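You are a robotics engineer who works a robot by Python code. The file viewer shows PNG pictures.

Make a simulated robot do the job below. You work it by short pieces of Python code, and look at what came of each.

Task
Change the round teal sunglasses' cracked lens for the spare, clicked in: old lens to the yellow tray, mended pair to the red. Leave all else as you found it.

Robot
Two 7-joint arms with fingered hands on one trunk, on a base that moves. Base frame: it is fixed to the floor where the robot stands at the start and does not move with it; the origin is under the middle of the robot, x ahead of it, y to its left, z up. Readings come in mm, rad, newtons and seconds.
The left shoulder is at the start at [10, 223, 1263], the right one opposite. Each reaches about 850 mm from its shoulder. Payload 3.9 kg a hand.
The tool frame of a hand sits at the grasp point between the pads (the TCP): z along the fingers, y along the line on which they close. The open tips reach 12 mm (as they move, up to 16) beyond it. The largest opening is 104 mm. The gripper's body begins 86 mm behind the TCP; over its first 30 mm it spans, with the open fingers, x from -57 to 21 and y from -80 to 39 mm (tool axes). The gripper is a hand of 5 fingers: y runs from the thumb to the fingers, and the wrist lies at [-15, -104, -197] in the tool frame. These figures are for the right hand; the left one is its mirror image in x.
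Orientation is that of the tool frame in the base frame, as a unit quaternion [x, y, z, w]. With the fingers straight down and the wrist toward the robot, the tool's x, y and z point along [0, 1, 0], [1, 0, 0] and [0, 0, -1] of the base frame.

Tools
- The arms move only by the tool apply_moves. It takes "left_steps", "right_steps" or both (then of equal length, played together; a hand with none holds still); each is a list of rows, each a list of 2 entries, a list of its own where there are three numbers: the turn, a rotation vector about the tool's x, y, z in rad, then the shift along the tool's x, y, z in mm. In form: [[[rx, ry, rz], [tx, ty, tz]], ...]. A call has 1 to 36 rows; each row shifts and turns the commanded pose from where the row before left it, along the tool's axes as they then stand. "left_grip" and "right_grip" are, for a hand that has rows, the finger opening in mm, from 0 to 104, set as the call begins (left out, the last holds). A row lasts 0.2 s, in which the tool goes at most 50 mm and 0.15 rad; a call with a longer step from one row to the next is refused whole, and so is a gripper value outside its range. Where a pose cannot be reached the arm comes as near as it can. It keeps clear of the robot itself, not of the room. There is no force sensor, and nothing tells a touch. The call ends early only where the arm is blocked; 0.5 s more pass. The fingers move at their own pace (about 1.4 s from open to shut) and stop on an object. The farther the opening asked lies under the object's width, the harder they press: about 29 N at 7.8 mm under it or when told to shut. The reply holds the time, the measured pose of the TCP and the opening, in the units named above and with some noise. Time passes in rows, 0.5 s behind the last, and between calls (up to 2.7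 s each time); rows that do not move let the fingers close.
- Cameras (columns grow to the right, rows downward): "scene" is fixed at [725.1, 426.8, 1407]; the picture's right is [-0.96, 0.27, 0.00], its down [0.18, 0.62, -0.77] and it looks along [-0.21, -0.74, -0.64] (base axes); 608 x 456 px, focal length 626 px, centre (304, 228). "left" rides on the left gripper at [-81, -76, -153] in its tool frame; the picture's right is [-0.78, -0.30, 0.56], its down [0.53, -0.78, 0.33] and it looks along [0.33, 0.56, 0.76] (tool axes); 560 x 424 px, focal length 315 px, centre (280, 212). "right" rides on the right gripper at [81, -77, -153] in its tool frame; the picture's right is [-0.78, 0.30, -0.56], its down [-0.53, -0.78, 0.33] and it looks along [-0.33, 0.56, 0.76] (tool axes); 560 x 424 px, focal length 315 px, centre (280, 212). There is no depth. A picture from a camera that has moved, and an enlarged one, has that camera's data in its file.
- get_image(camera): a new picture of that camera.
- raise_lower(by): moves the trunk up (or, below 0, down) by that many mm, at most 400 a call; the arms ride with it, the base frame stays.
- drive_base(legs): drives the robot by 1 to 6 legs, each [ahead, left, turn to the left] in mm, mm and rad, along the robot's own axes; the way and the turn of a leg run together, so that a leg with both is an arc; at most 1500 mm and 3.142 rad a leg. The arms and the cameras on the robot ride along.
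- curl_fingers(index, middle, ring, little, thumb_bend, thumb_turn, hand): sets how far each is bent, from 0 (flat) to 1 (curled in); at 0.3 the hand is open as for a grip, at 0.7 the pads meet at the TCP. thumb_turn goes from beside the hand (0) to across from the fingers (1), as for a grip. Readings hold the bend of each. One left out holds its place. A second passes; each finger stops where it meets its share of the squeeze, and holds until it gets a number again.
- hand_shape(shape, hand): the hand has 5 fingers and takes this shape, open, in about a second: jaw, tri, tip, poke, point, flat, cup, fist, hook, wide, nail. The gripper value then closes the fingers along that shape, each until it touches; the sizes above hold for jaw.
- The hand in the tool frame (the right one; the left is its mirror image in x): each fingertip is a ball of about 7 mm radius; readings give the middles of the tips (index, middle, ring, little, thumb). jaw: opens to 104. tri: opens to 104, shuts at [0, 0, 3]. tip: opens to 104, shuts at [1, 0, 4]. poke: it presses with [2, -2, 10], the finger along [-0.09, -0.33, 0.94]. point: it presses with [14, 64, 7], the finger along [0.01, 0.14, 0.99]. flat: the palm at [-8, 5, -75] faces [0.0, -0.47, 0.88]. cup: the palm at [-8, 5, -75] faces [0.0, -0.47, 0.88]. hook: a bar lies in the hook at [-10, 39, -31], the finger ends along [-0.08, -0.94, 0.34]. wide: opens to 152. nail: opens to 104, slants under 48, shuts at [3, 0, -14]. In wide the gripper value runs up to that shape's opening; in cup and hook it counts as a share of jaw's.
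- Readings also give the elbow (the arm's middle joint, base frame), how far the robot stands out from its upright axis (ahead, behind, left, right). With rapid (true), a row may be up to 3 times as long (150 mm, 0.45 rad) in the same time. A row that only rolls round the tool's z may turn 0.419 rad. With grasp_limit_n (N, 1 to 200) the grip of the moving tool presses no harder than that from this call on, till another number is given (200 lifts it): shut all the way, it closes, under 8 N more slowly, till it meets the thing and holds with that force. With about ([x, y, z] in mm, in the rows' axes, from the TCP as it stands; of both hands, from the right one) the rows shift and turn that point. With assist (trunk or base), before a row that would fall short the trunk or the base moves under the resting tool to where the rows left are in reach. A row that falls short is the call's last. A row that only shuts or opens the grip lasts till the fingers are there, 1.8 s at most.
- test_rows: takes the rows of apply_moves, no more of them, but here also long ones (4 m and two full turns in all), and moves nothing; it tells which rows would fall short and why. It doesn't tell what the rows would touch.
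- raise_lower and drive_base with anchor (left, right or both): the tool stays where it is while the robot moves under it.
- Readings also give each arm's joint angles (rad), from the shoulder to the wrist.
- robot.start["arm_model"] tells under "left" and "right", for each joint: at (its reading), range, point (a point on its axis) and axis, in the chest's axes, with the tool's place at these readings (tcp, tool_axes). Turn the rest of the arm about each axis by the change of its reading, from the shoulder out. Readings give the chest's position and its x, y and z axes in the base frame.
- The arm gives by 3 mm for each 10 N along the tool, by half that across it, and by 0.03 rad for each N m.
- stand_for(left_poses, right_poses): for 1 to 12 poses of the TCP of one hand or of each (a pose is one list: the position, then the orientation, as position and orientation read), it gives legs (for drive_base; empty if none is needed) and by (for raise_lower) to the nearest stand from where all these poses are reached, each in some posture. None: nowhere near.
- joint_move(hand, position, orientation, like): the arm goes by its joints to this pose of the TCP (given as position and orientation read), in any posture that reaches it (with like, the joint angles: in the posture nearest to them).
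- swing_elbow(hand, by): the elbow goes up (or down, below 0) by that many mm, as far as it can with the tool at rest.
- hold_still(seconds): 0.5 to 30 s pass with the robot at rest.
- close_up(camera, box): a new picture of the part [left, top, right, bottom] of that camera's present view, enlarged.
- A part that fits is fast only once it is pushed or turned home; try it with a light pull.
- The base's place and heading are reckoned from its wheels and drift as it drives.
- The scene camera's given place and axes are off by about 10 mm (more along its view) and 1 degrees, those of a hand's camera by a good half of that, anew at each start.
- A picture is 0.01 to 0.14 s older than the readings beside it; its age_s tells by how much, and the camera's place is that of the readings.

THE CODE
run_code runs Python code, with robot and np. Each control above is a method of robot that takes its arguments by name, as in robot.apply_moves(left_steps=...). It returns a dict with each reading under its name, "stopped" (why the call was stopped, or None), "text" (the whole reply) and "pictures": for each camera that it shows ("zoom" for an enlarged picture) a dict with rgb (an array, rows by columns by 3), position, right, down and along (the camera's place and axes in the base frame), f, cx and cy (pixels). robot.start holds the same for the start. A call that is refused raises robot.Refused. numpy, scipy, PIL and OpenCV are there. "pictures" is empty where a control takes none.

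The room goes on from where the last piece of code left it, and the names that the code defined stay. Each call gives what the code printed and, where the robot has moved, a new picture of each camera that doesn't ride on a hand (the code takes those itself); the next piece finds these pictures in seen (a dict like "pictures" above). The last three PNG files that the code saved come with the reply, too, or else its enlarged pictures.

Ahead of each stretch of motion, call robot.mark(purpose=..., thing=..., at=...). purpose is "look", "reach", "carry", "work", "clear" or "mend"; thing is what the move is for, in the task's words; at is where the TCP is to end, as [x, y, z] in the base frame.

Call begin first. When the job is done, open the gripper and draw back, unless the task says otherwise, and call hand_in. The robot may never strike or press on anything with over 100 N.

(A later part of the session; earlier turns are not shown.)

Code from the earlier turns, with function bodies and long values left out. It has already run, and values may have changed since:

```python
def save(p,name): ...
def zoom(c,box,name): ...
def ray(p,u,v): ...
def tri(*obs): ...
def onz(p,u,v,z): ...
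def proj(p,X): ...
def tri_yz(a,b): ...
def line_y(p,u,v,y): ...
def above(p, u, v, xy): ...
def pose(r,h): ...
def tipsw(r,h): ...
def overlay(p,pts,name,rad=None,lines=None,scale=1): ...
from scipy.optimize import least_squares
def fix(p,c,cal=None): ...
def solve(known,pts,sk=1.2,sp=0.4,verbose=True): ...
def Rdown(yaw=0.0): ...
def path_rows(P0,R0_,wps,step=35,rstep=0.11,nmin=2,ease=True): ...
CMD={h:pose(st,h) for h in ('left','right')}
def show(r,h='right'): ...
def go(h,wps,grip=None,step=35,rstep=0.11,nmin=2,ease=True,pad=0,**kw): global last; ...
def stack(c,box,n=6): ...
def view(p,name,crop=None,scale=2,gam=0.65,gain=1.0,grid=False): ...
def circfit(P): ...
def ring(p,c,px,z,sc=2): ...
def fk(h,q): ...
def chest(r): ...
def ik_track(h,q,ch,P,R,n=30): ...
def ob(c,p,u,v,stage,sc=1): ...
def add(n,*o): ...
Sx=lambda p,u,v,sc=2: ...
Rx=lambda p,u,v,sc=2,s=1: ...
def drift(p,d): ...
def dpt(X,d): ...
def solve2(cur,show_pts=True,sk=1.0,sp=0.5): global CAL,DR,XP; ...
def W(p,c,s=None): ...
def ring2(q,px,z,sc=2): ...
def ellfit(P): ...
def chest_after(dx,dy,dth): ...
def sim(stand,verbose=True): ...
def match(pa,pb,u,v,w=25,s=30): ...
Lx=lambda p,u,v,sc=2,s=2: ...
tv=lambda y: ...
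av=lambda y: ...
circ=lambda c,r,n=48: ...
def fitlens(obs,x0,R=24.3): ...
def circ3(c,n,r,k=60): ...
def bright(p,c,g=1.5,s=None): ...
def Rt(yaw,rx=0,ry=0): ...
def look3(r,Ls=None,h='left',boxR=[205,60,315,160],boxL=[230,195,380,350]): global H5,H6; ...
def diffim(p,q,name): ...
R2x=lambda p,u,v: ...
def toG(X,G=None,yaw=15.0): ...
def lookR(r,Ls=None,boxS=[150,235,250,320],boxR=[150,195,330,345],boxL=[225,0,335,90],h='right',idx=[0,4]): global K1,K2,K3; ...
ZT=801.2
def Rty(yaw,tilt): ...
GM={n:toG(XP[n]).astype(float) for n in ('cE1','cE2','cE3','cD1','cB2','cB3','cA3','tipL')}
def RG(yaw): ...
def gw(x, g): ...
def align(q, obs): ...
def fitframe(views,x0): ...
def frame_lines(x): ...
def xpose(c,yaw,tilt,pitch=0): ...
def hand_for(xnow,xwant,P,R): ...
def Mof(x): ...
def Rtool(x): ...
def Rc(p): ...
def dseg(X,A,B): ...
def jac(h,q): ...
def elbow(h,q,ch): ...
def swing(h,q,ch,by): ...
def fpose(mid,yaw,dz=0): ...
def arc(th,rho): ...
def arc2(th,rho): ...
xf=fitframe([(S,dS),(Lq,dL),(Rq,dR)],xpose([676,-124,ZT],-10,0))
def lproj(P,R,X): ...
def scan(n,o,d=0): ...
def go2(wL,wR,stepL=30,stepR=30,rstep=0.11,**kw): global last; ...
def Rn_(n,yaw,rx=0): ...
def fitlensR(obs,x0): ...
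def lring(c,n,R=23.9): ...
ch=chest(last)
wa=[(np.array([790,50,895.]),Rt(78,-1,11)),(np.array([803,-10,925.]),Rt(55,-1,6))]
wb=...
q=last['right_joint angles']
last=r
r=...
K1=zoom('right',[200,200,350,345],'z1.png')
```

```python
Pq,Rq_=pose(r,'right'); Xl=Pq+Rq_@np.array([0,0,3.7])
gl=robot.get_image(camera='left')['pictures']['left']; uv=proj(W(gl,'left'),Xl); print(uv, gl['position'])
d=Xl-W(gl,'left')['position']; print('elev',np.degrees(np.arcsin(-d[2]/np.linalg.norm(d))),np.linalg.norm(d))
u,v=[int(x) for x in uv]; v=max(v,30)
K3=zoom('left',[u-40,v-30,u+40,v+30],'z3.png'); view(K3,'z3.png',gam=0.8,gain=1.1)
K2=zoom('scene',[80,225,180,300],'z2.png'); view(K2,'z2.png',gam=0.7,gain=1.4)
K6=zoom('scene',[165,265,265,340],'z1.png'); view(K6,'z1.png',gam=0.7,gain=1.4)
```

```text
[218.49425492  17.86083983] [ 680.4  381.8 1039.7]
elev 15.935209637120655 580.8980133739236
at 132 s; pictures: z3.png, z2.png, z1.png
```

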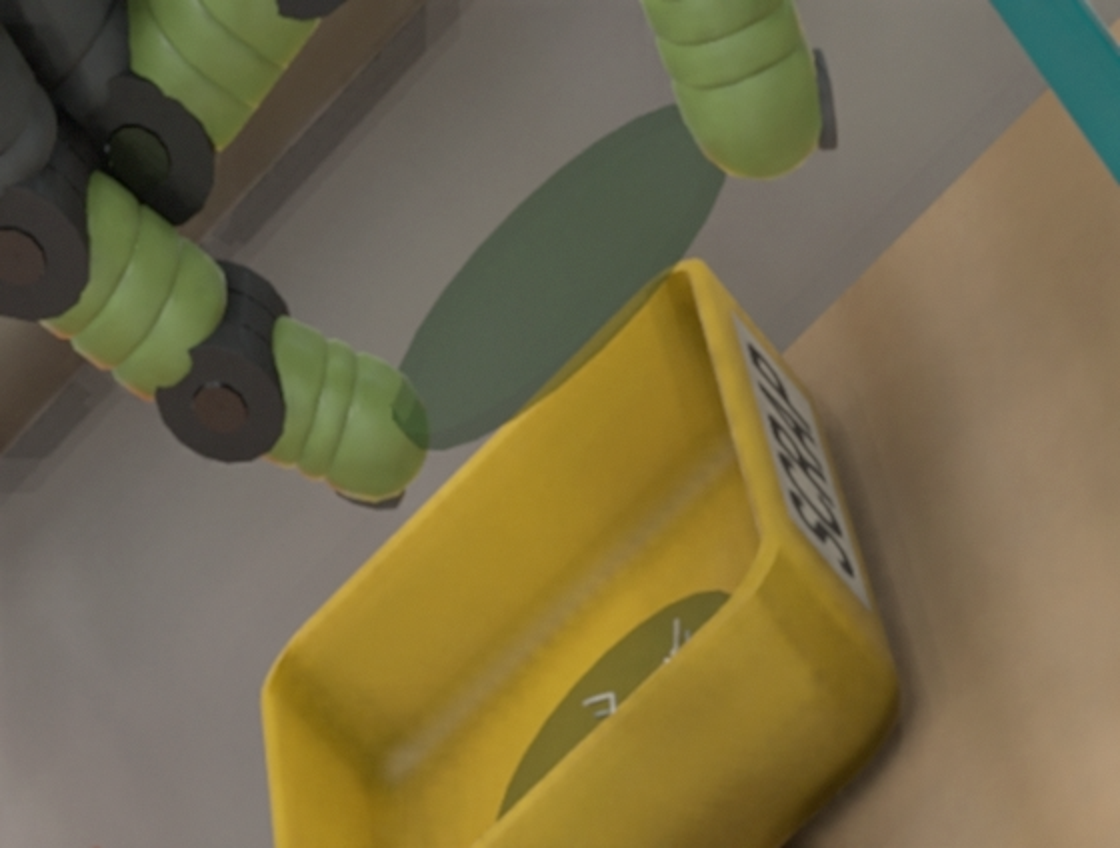

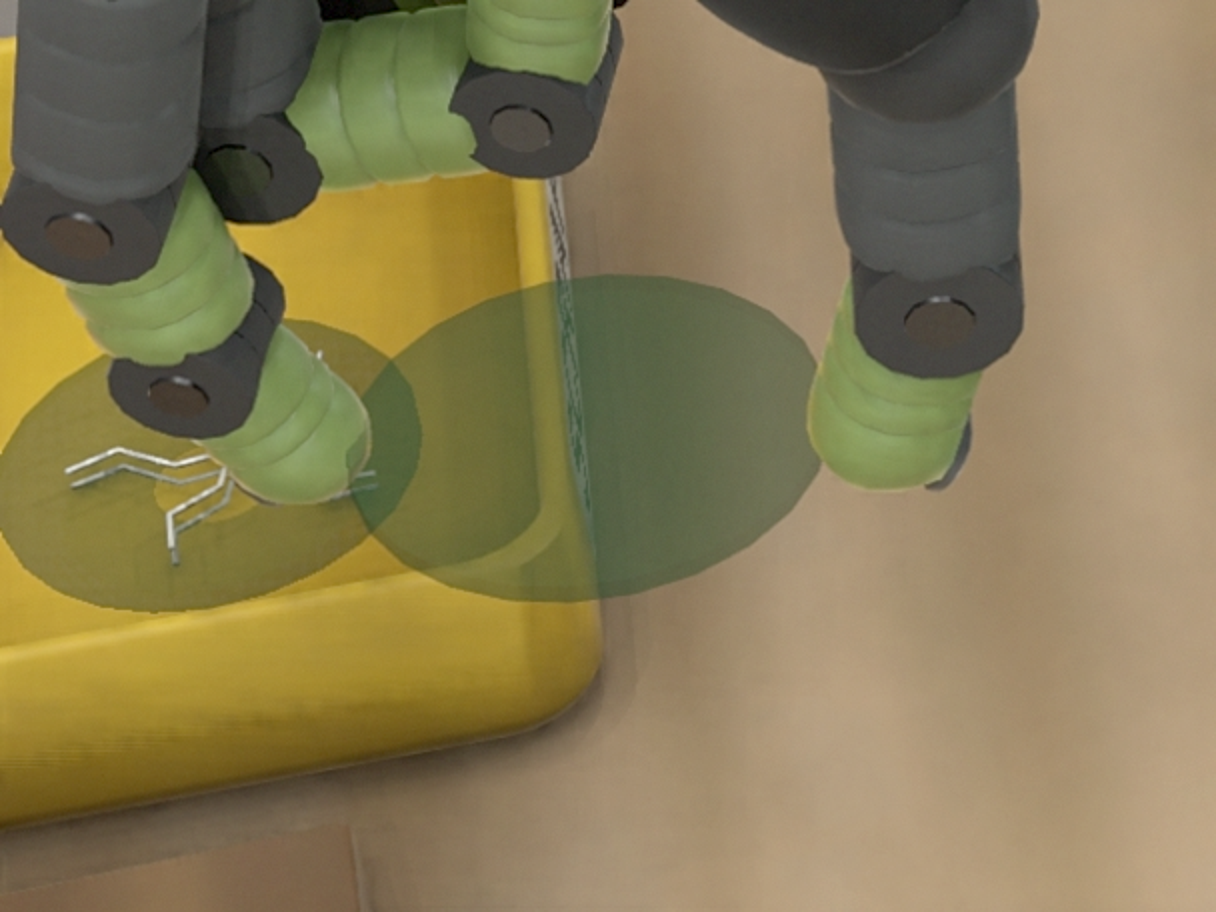

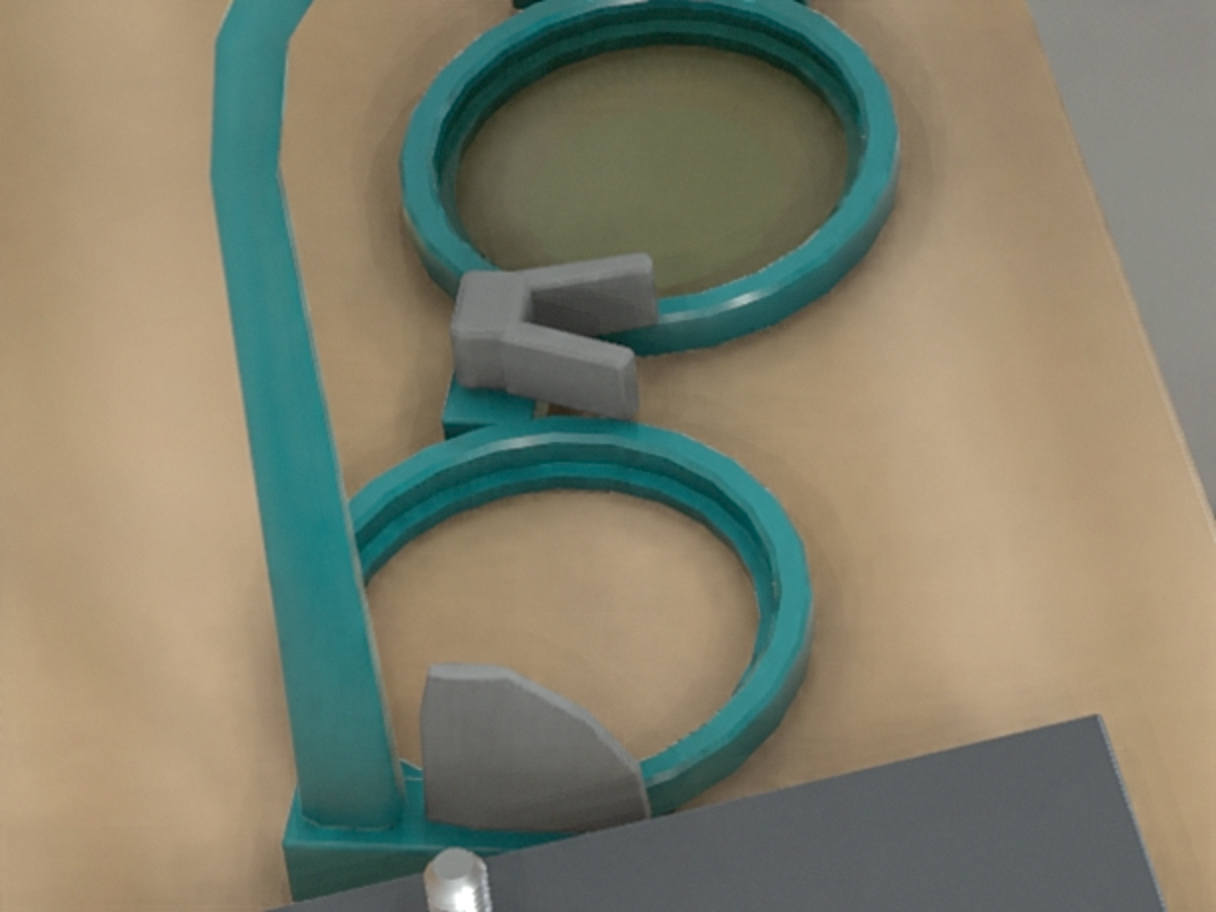

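```python
S=W(K2,'scene'); Lq=W(K3,'left'); Rq=W(K1,'right'); S6=W(K6,'scene')
pS=[(620,274),(550,282),(480,303),(420,338),(375,380),(356,505),(385,545),(440,578),(510,598),(580,601),(660,588),(730,558),(785,515),(820,465),(815,360),(785,322),(735,293),(680,277)]
pL=[(675,103),(620,128),(560,168),(500,222),(450,280),(415,335),(395,385),(397,425),(425,448),(470,441),(520,413),(580,367),(640,305),(690,240),(715,200),(725,175)]
pR=[(520,236),(470,245),(420,272),(385,310),(358,365),(347,430),(352,500),(372,555),(400,605),(435,642),(610,675),(655,655),(695,610),(720,550),(729,490),(721,415),(700,355),(680,320),(655,292),(570,240)]
def fitlensI(obs,x0,R=23.9,freeR=False):
    th=np.linspace(0,2*np.pi,361)
    def f(x):
        n=np.array([x[3],x[4],1.]);n/=np.linalg.norm(n); out=[]
        e1=np.cross([0,1,0],n); e1/=np.linalg.norm(e1); e2=np.cross(n,e1); RR=x[5] if freeR else R
        X=x[:3]+RR*(np.cos(th)[:,None]*e1+np.sin(th)[:,None]*e2)
        for q,px in obs:
            D=X-q['position']; z=D@q['along']; U=np.c_[q['cx']+q['f']*(D@q['right'])/z,q['cy']+q['f']*(D@q['down'])/z]
            for p in np.array(px)/2:
                i=np.argmin(((U[:-1]-p)**2).sum(1)); t=U[(i+1)%360]-U[(i-1)%360]; t/=np.linalg.norm(t)
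                out.append((t[0]*(p-U[i])[1]-t[1]*(p-U[i])[0])*z.mean()/q['f'])
        return np.array(out)
    s=least_squares(f,list(x0)+([R] if freeR else []),diff_step=None); n=np.array([s.x[3],s.x[4],1.]);n/=np.linalg.norm(n)
    return s.x[:3],n,(s.x[5] if freeR else R),s.fun.std()
x0=list(Xl)+[0,0]
for nm,o in dict(S=[(S,pS)],L=[(Lq,pL)],R=[(Rq,pR)],SR=[(S,pS),(Rq,pR)],all=[(S,pS),(Lq,pL),(Rq,pR)]).items():
    c,n,R_,sd=fitlensI(o,x0,freeR=len(o)>1); print(nm,c.round(1),'tool',(Rq_.T@(c-Pq)).round(1),'n',n.round(3),'ntool',(Rq_.T@n).round(3),round(R_,2),round(sd,2))
dS=dict(Lo_p1=(284,842),ap_p=(453,322),ap_m=(462,274),br_p=(442,425))
def flatfit(views,x0):
    def f(p):
        x=xpose([p[0],p[1],ZT],p[2],0); out=[]
        for q,d in views:
            for n,uv in d.items():
                X=gw(x,GM[n]); out+=list((proj(q,X)-np.array(uv)/2)*((X-q['position'])@q['along'])/q['f'])
        return np.array(out)
    s=least_squares(f,x0,loss='soft_l1'); print(s.x.round(1),s.fun.round(1)); return xpose([s.x[0],s.x[1],ZT],s.x[2],0)
xf=flatfit([(S6,dS)],[688,-123,-18])
def rimlines(x,rs=((27.4,5.0),(24.2,5.6),(22,0.5))):
    return [[gw(x,np.array([c+R_*np.cos(t),R_*np.sin(t),z])) for t in np.linspace(0,2*np.pi,60)] for c in (0,-69.4) for R_,z in rs]
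overlay(bright(K6,'scene',1.4),[],'z1.png',lines=rimlines(xf),scale=2)
```

```text
S [ 774.8 -167.2  883.1] tool [ 3.  -0.2  3. ] n [-0.058  0.039  0.998] ntool [ 0.021 -0.046 -0.999] 23.9 0.09
L [ 774.2 -155.4  885.6] tool [14.4 -3.1  0.3] n [-0.06   0.031  0.998] ntool [ 0.013 -0.046 -0.999] 23.9 0.13
R [ 774.7 -169.6  880.7] tool [0.6 0.2 5.4] n [-0.071  0.02   0.997] ntool [-0.    -0.054 -0.999] 23.9 0.13
SR [ 774.9 -169.6  880.8] tool [0.7 0.3 5.3] n [-0.057  0.039  0.998] ntool [ 0.022 -0.045 -0.999] 23.89 0.2
all [ 775.1 -169.1  881.5] tool [1.2 0.5 4.6] n [-0.056  0.036  0.998] ntool [ 0.019 -0.043 -0.999] 24.0 0.54
[ 688.7 -121.9  -18.5] [ 0.1 -0.4 -0.3  0.8  0.1  0.3  0.  -0.7]
at 132 s; pictures: z1.png
```

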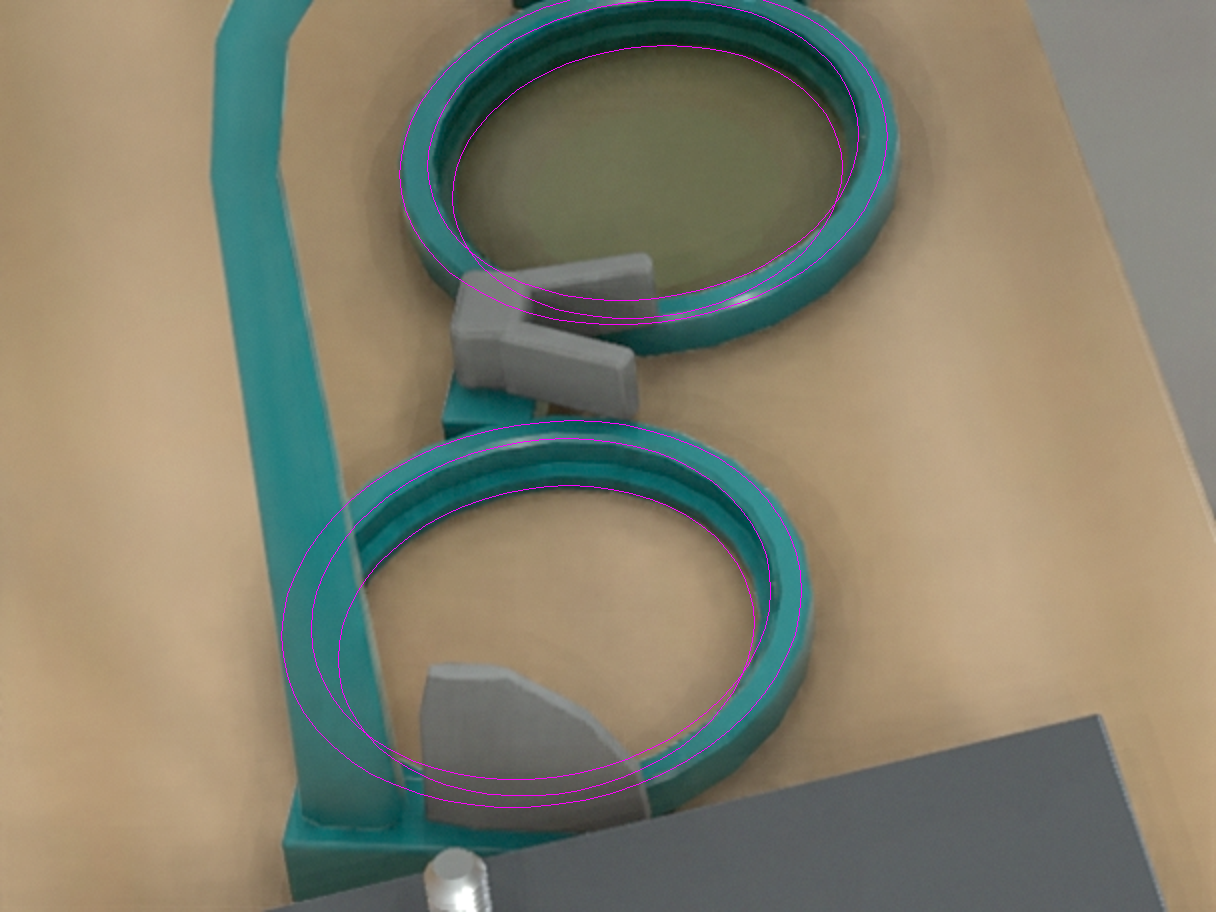

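```python
FY=-18.5; cF=np.array([688.2,-121.8,ZT]); LT=np.array([0.8,0,4.8]); Rl=Rt(FY,2.6,1.1)
def lensat(da,dt,h,R=None):
    R=Rl if R is None else R
    return (cF+da*av(FY)+dt*tv(FY)+[0,0,h]-R@LT,R)
robot.mark(purpose='carry',thing='spare lens to the empty rim',at=lensat(0,0,11)[0].round(0).tolist())
r=go('right',[lensat(-16,35,58),lensat(-6,4,36),lensat(-1.5,0,23)],step=16,rstep=0.08,pad=1)
print(r['right_fingertips'])
K1=zoom('right',[200,200,350,345],'z1.png'); K2=zoom('scene',[165,265,265,340],'z2.png'); K3=zoom('left',[268,5,338,58],'z3.png')
view(K1,'z1.png',gam=0.7,gain=1.3); view(K2,'z2.png',gam=0.7,gain=1.4); view(K3,'z3.png',gam=0.7,gain=1.2)
```

```text
t 134.4 stopped None right [ 691.4 -122.8  828. ] rot [  1.22   2.52 -18.07] open 43.8 elbow [318.8, -213.1, 945.3] q [-0.005, 0.279, -0.606, 2.094, -0.117, -1.433, 0.651]
 err [ 3.8  1.3 -1. ] 11 rows
[[0.6, 29.1, 4.0], [-8.5, -4.3, -52.5], [-25.3, -6.1, -60.4], [-36.5, -7.5, -64.5], [0.8, -30.3, 3.7]]
at 134 s; pictures: scene, z1.png, z2.png, z3.png
```

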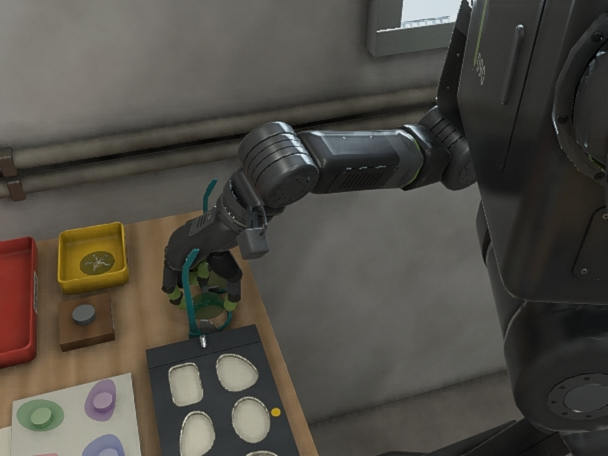

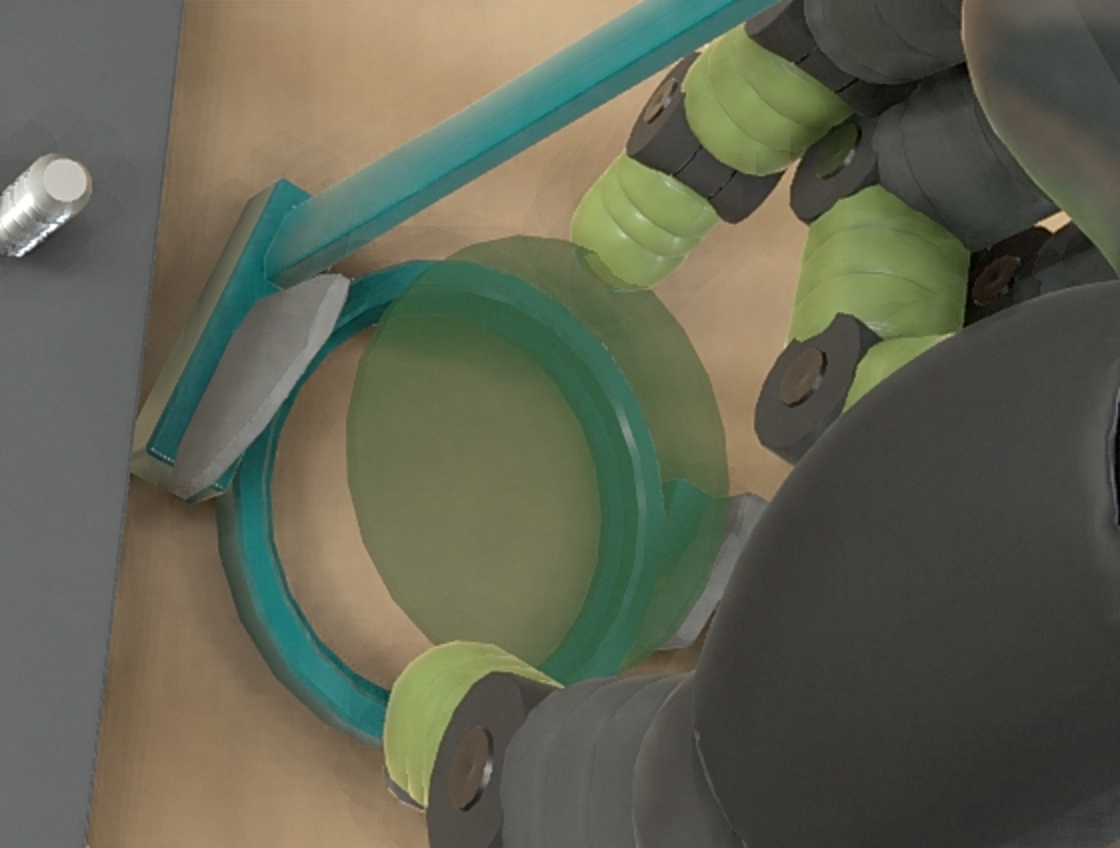

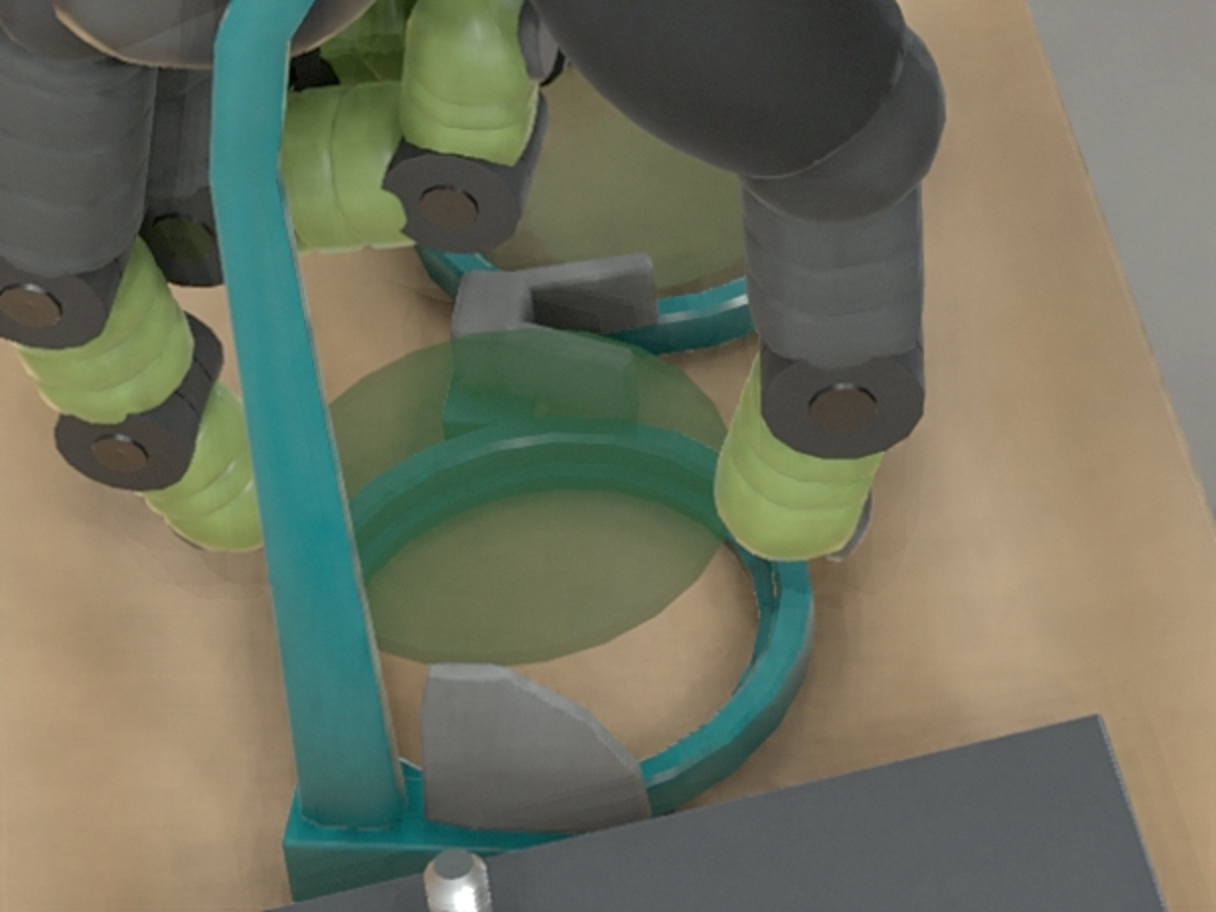

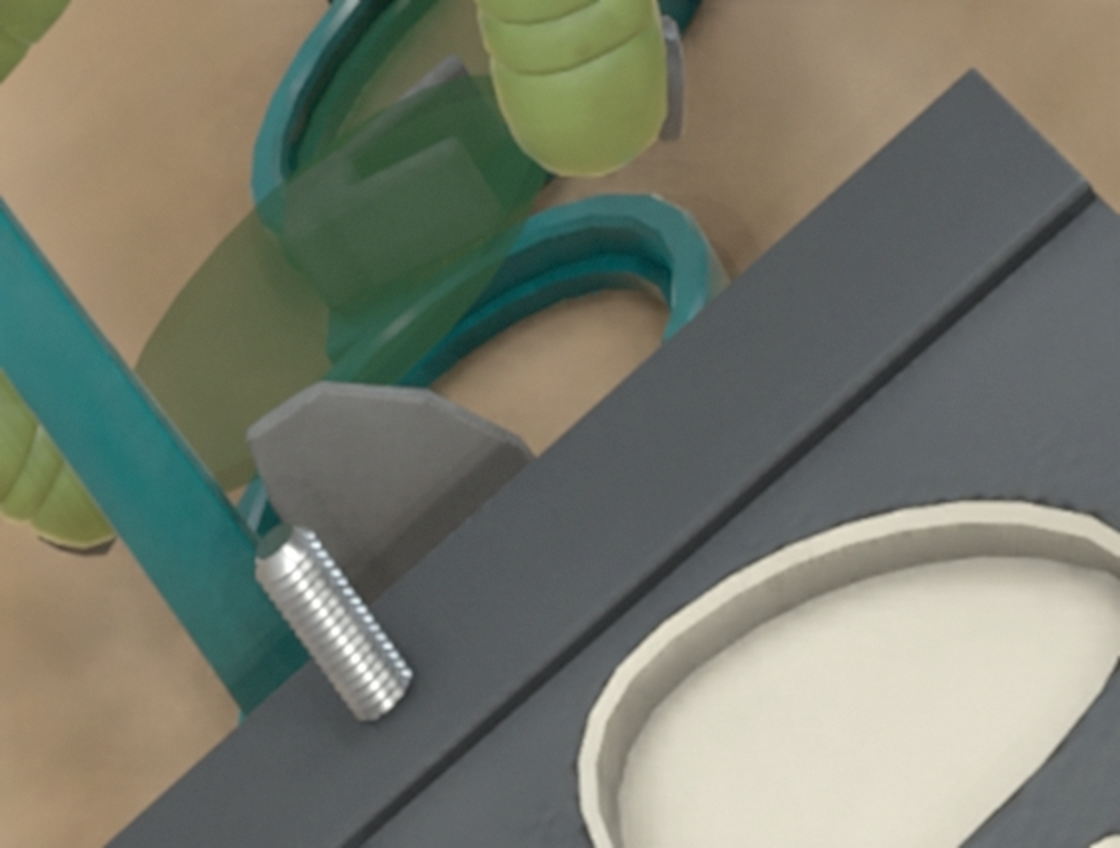

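```python
def circres(q,px,c,R_):
    th=np.linspace(0,2*np.pi,721); X=c+R_*np.c_[np.cos(th),np.sin(th),0*th]
    D=X-q['position']; z=D@q['along']; U=np.c_[q['cx']+q['f']*(D@q['right'])/z,q['cy']+q['f']*(D@q['down'])/z]; out=[]
    for p in np.array(px)/2:
        i=np.argmin(((U[:-1]-p)**2).sum(1)); t=U[(i+1)%720]-U[(i-1)%720]; t/=np.linalg.norm(t)
        out.append((t[0]*(p-U[i])[1]-t[1]*(p-U[i])[0])*z.mean()/q['f'])
    return out
SH=dict(ot=(27.4,5.0),it=(24.2,5.6),ib=(22.0,0.3),ob=(27.4,0.6))
def rimfit(q,d,c0,freez=False):
    f=lambda p: np.concatenate([circres(q,px,np.array([p[0],p[1],(p[2] if freez else ZT)+SH[k][1]]),SH[k][0]) for k,px in d.items()])
    s=least_squares(f,list(c0[:3 if freez else 2])); print(s.x.round(2),s.fun.round(1)); return np.r_[s.x[:2],s.x[2] if freez else ZT]
def shifted(q,d):
    q=dict(q); q['position']=q['position']+d; return q
S=W(K2,'scene'); Rq=W(K1,'right'); Lq=W(K3,'left')
rR=dict(ot=[(420,260),(480,266),(540,295),(600,345),(640,410),(662,480),(662,545),(645,615)],it=[(278,420),(272,480),(273,540),(288,590),(315,640),(355,678)],ib=[(440,326),(490,338),(540,372),(578,425),(598,490),(598,555),(580,620)],ob=[(218,520),(225,580),(250,640),(290,690),(340,728)])
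rS=dict(ot=[(400,470),(470,432),(570,418),(660,430),(740,470),(790,530)],ib=[(400,550),(470,510),(570,490),(660,503),(725,540),(757,595)],it=[(745,680),(700,733),(650,760)],ob=[(808,660),(770,735),(700,790)])
cR=rimfit(Rq,rR,cF); cRz=rimfit(Rq,rR,cF,True); cS=rimfit(S,rS,cF)
pS=[(330,405),(380,370),(450,342),(530,330),(600,337),(660,358),(705,395),(725,425),(720,548),(680,595),(620,636),(550,659),(500,665),(420,660),(380,648)]
pR=[(520,236),(470,245),(420,272),(385,310),(358,365),(346,430),(352,500),(372,555),(400,605),(435,642),(620,668),(655,652),(695,610),(720,550),(728,490),(721,415),(700,355),(680,320),(655,292),(570,240)]
Pq,Rq_=pose(r,'right')
for cr in (cR,cRz):
    c,n,R_,sd=fitlensI([(shifted(S,cF-cS),pS),(shifted(Rq,cF-cr),pR)],list(Pq+Rq_@LT)+[0,0],freeR=True)
    print('lens-rim',(c-cF).round(2),'n',n.round(3),round(R_,2),round(sd,2))
print('by readings',(Pq+Rq_@LT-cF).round(2))
overlay(bright(K1,'right',1.3),[],'z1.png',lines=rimlines(xpose(cR,FY,0))[:3],scale=2); overlay(bright(K2,'scene',1.4),[],'z2.png',lines=rimlines(xpose(cS,FY,0))[:3],scale=2)
```

```text
[ 686.47 -122.29] [ 0.7  0.5 -0.   0.2  0.2  0.4  0.1 -0.1 -0.1 -0.7 -0.4 -0.4 -0.3 -0.7
 -0.8 -0.6 -0.4 -0.4 -0.4 -0.4  0.1  0.2  0.6  0.5  0.2 -0. ]
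[ 686.52 -122.41  800.95] [ 0.7  0.5  0.   0.2  0.2  0.4  0.1 -0.1 -0.1 -0.7 -0.4 -0.4 -0.3 -0.6
 -0.8 -0.5 -0.4 -0.3 -0.4 -0.3  0.1  0.3  0.6  0.6  0.2  0. ]
[ 687.96 -121.5 ] [ 0.1  0.8  0.5  0.3 -0.1 -0.4  0.3 -0.  -0.1 -0.1  0.1 -0.1 -0.2  0.6
  0.5  0.1  0.3  0. ]
lens-rim [ 2.58 -0.74 22.95] n [-0.009  0.001  1.   ] 23.88 0.15
lens-rim [ 2.6  -0.79 22.91] n [-0.01  -0.001  1.   ] 23.92 0.14
by readings [ 3.26 -0.11 22.02]
at 134 s; pictures: z1.png, z2.png
```

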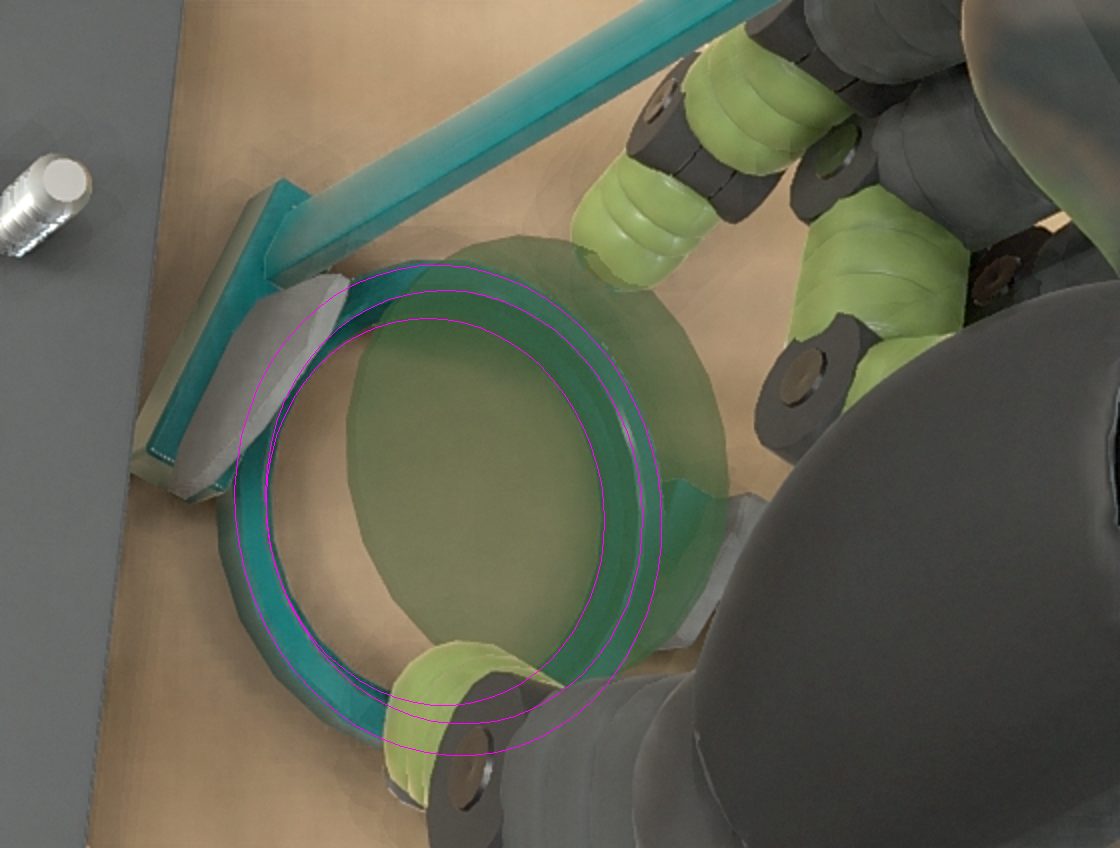

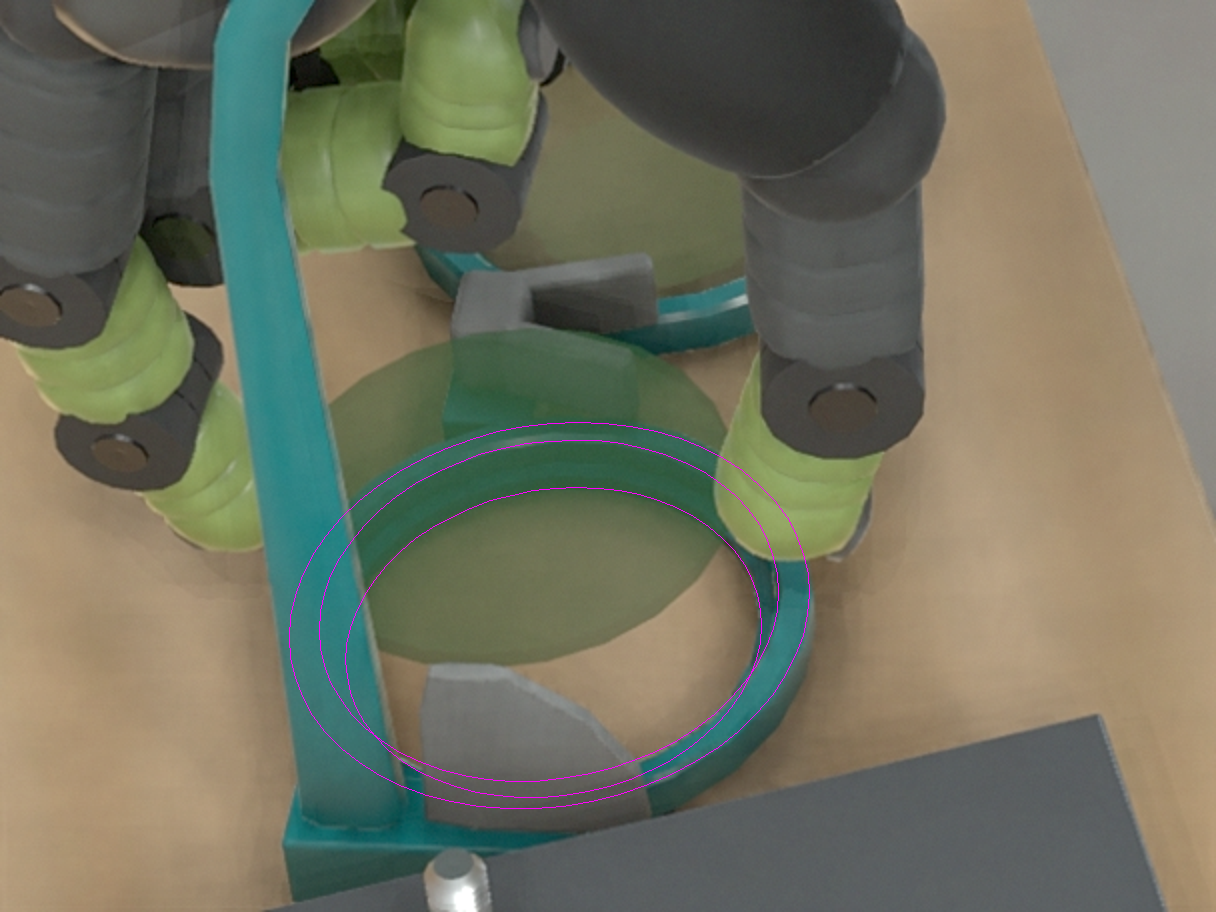

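```python
P=CMD['right'][0]
r=go('right',[(P+[-2.2,0.7,-5],Rl),(P+[-2.6,0.8,-10.8],Rl)],step=5,pad=1)
K1=zoom('right',[200,200,350,345],'z1.png'); K2=zoom('scene',[165,265,265,340],'z2.png'); K3=zoom('left',[268,5,338,58],'z3.png')
view(K1,'z1.png',gam=0.7,gain=1.3); view(K2,'z2.png',gam=0.7,gain=1.4); view(K3,'z3.png',gam=0.7,gain=1.2)
```

```text
t 135.2 stopped None right [ 687.1 -122.4  818.6] rot [  1.14   2.28 -18.23] open 43.8 elbow [315.3, -213.0, 947.8] q [-0.023, 0.286, -0.609, 2.077, -0.129, -1.396, 0.661]
 err [2.1 0.9 0.4] 4 rows
at 135 s; pictures: scene, z1.png, z2.png, z3.png
```

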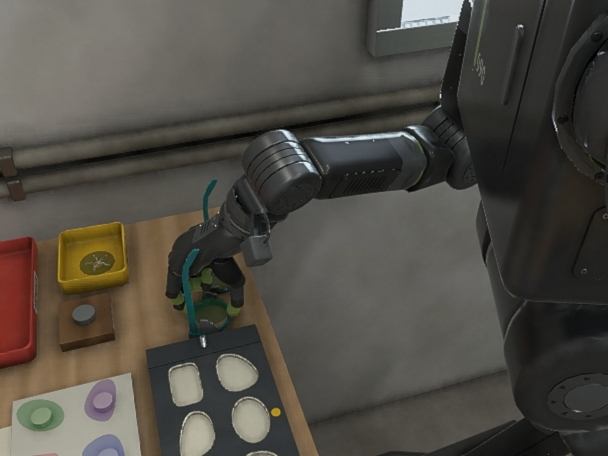

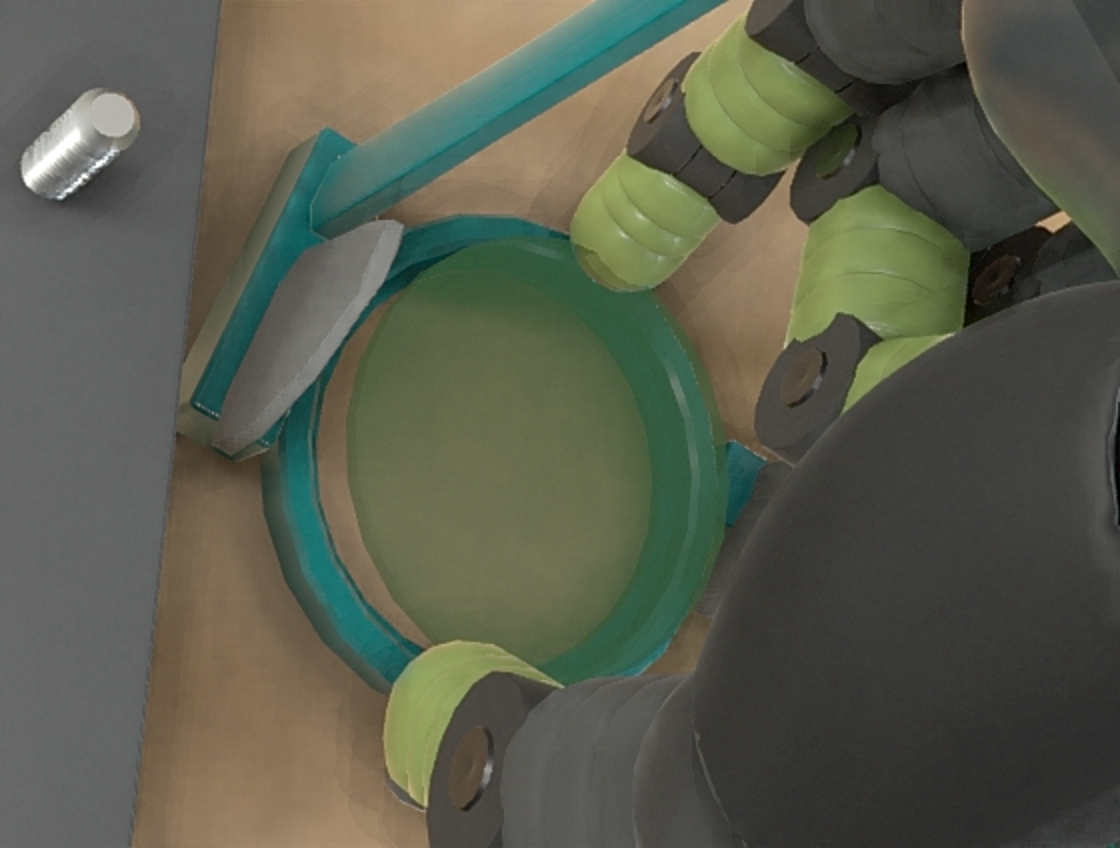

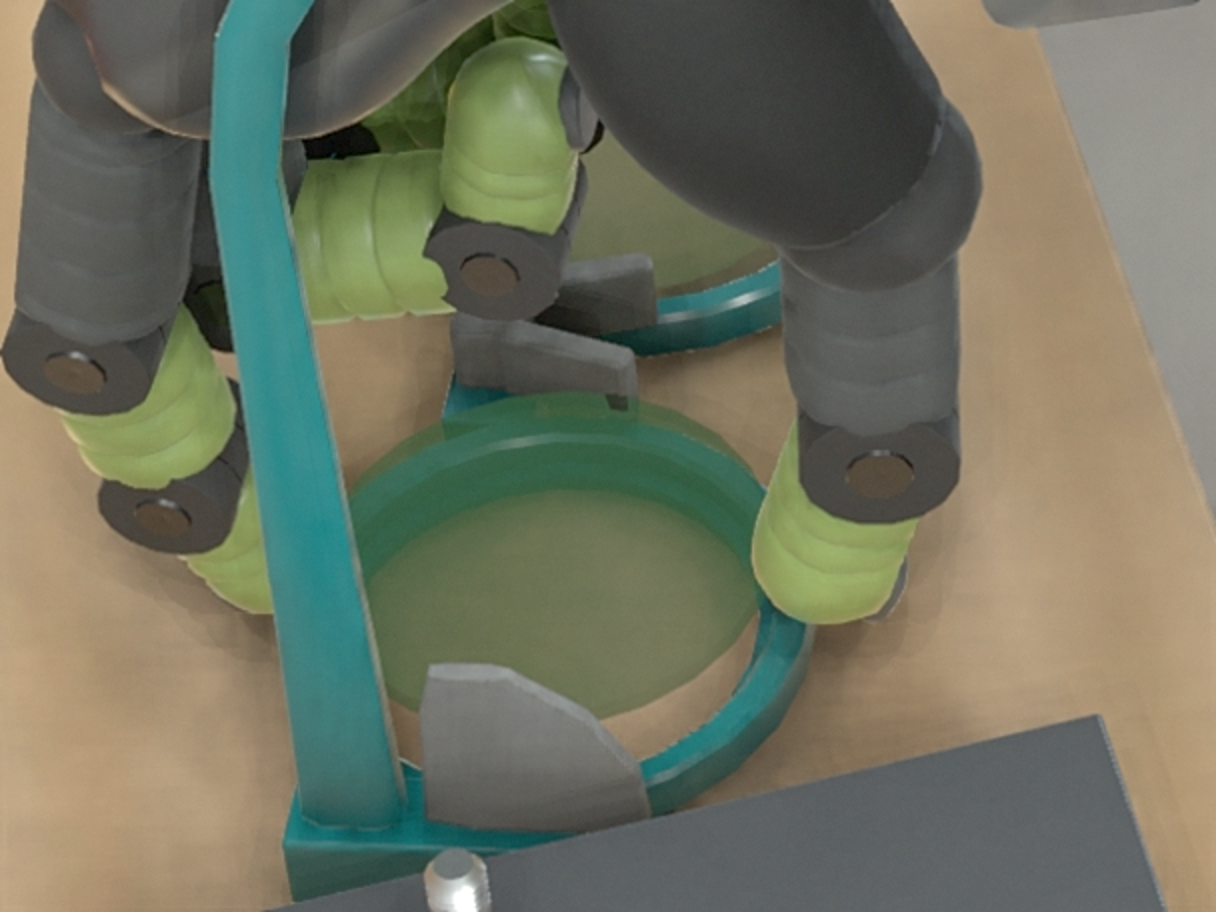

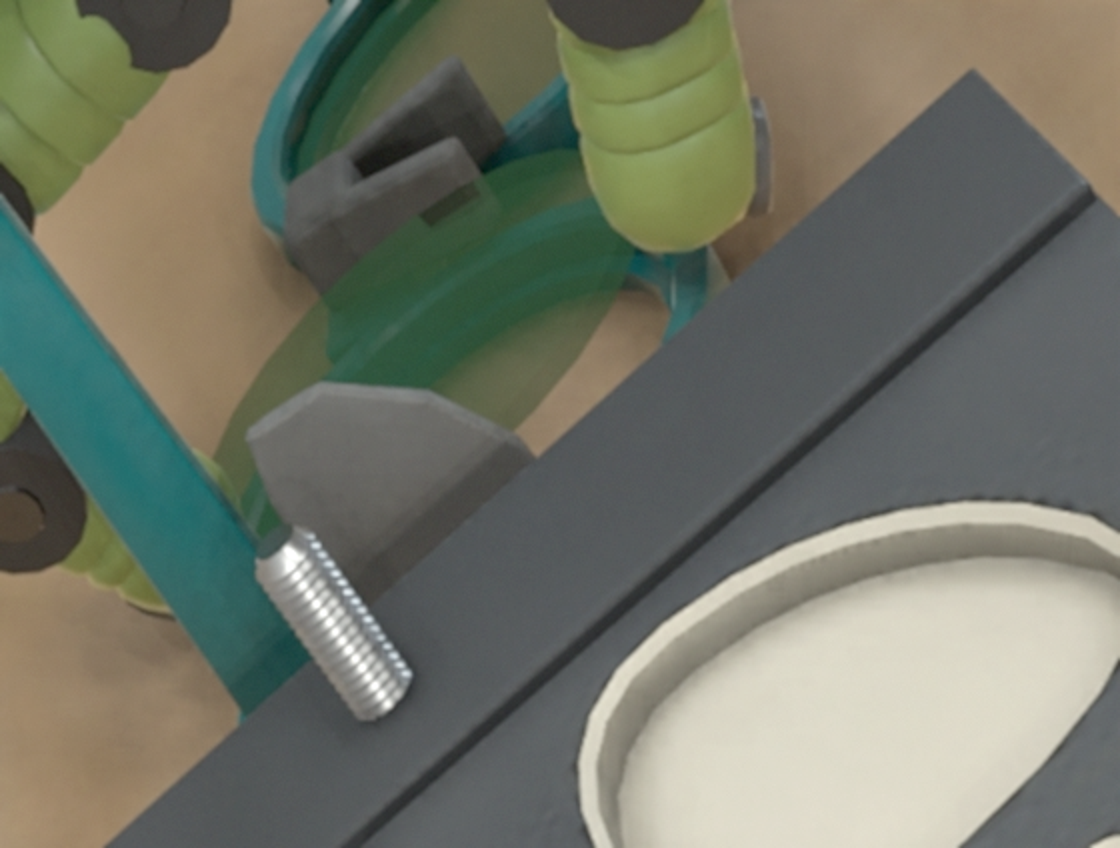

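```python
S=W(K2,'scene'); Rq=W(K1,'right'); Lq=W(K3,'left')
rR=dict(ot=[(420,222),(480,214),(540,224),(665,315),(700,385),(722,455),(720,530),(690,610)],it=[(322,400),(316,450),(319,505),(338,560),(370,608),(410,642)],ib=[(450,275),(500,278),(545,290),(590,325),(630,385),(651,460),(648,540),(620,610)],ob=[(262,490),(272,550),(297,605),(335,655),(380,690)])
cR=rimfit(Rq,rR,cF)
pS=[(350,488),(395,448),(445,420),(510,398),(570,391),(630,397),(690,418),(735,450),(765,487),(757,612),(720,655),(660,697),(605,718),(415,712),(385,698)]
Pq,Rq_=pose(r,'right')
c,n,R_,sd=fitlensI([(shifted(S,cF-cS),pS),(shifted(Rq,cF-cR),pR)],list(Pq+Rq_@LT)+[0,0],freeR=True)
print('lens-rim',(c-cF).round(2),'a,t',((c-cF)@av(FY)).round(2),((c-cF)@tv(FY)).round(2),'n',n.round(3),round(R_,2),round(sd,2))
print('by readings',(Pq+Rq_@LT-cF).round(2))
# where is the leg's tip?
lg=tri((shifted(S,cF-cS),622/2,372/2),(Lq,472/2,178/2)); print(lg,((lg[0]-cF)@av(FY)).round(1),((lg[0]-cF)@tv(FY)).round(1))
X=ring2(shifted(S,cF-cS),[(622,372),(635,350),(622,415)],ZT+15); print(((X-cF)@av(FY)).round(1),((X-cF)@tv(FY)).round(1))
```

```text
[ 687.01 -122.66] [ 0.6  0.4  0.2  0.5  0.2  0.8  0.7  0.1 -0.5 -0.4 -0.  -0.  -0.3 -0.7
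 -0.  -0.2  0.2  0.  -0.3 -0.4 -0.2  0.3  0.5  0.8  0.8  0.6  0.3]
lens-rim [-0.55  0.06 13.05] a,t -0.12 -0.54 n [0.003 0.009 1.   ] 23.79 0.23
by readings [-1.02  0.28 12.62]
(array([ 675.2, -149.2,  811.6]), [0.3, 0.3]) -30.1 -3.6
[-25.6 -28.9 -19.3] [-4.5 -5.4 -5.5]
at 135 s; pictures: none, as the robot has not moved
```

```python
P=CMD['right'][0]+0.3*tv(FY)+0.2*av(FY)+[0,0,-1.9]
r=go('right',[(P,Rl)],nmin=1,pad=0)
K1=zoom('right',[200,200,350,345],'z1.png'); K2=zoom('scene',[165,265,265,340],'z2.png'); K3=zoom('left',[268,5,338,58],'z3.png')
view(K1,'z1.png',gam=0.7,gain=1.3); view(K2,'z2.png',gam=0.7,gain=1.4); view(K3,'z3.png',gam=0.7,gain=1.2)
```

```text
t 135.9 stopped None right [ 688.1 -122.   817.4] rot [  1.14   2.28 -18.23] open 42.7 elbow [315.3, -213.0, 947.8] q [-0.024, 0.286, -0.609, 2.073, -0.131, -1.391, 0.661]
 err [2.7 1.2 1.1] 1 rows
at 136 s; pictures: scene, z1.png, z2.png, z3.png
```

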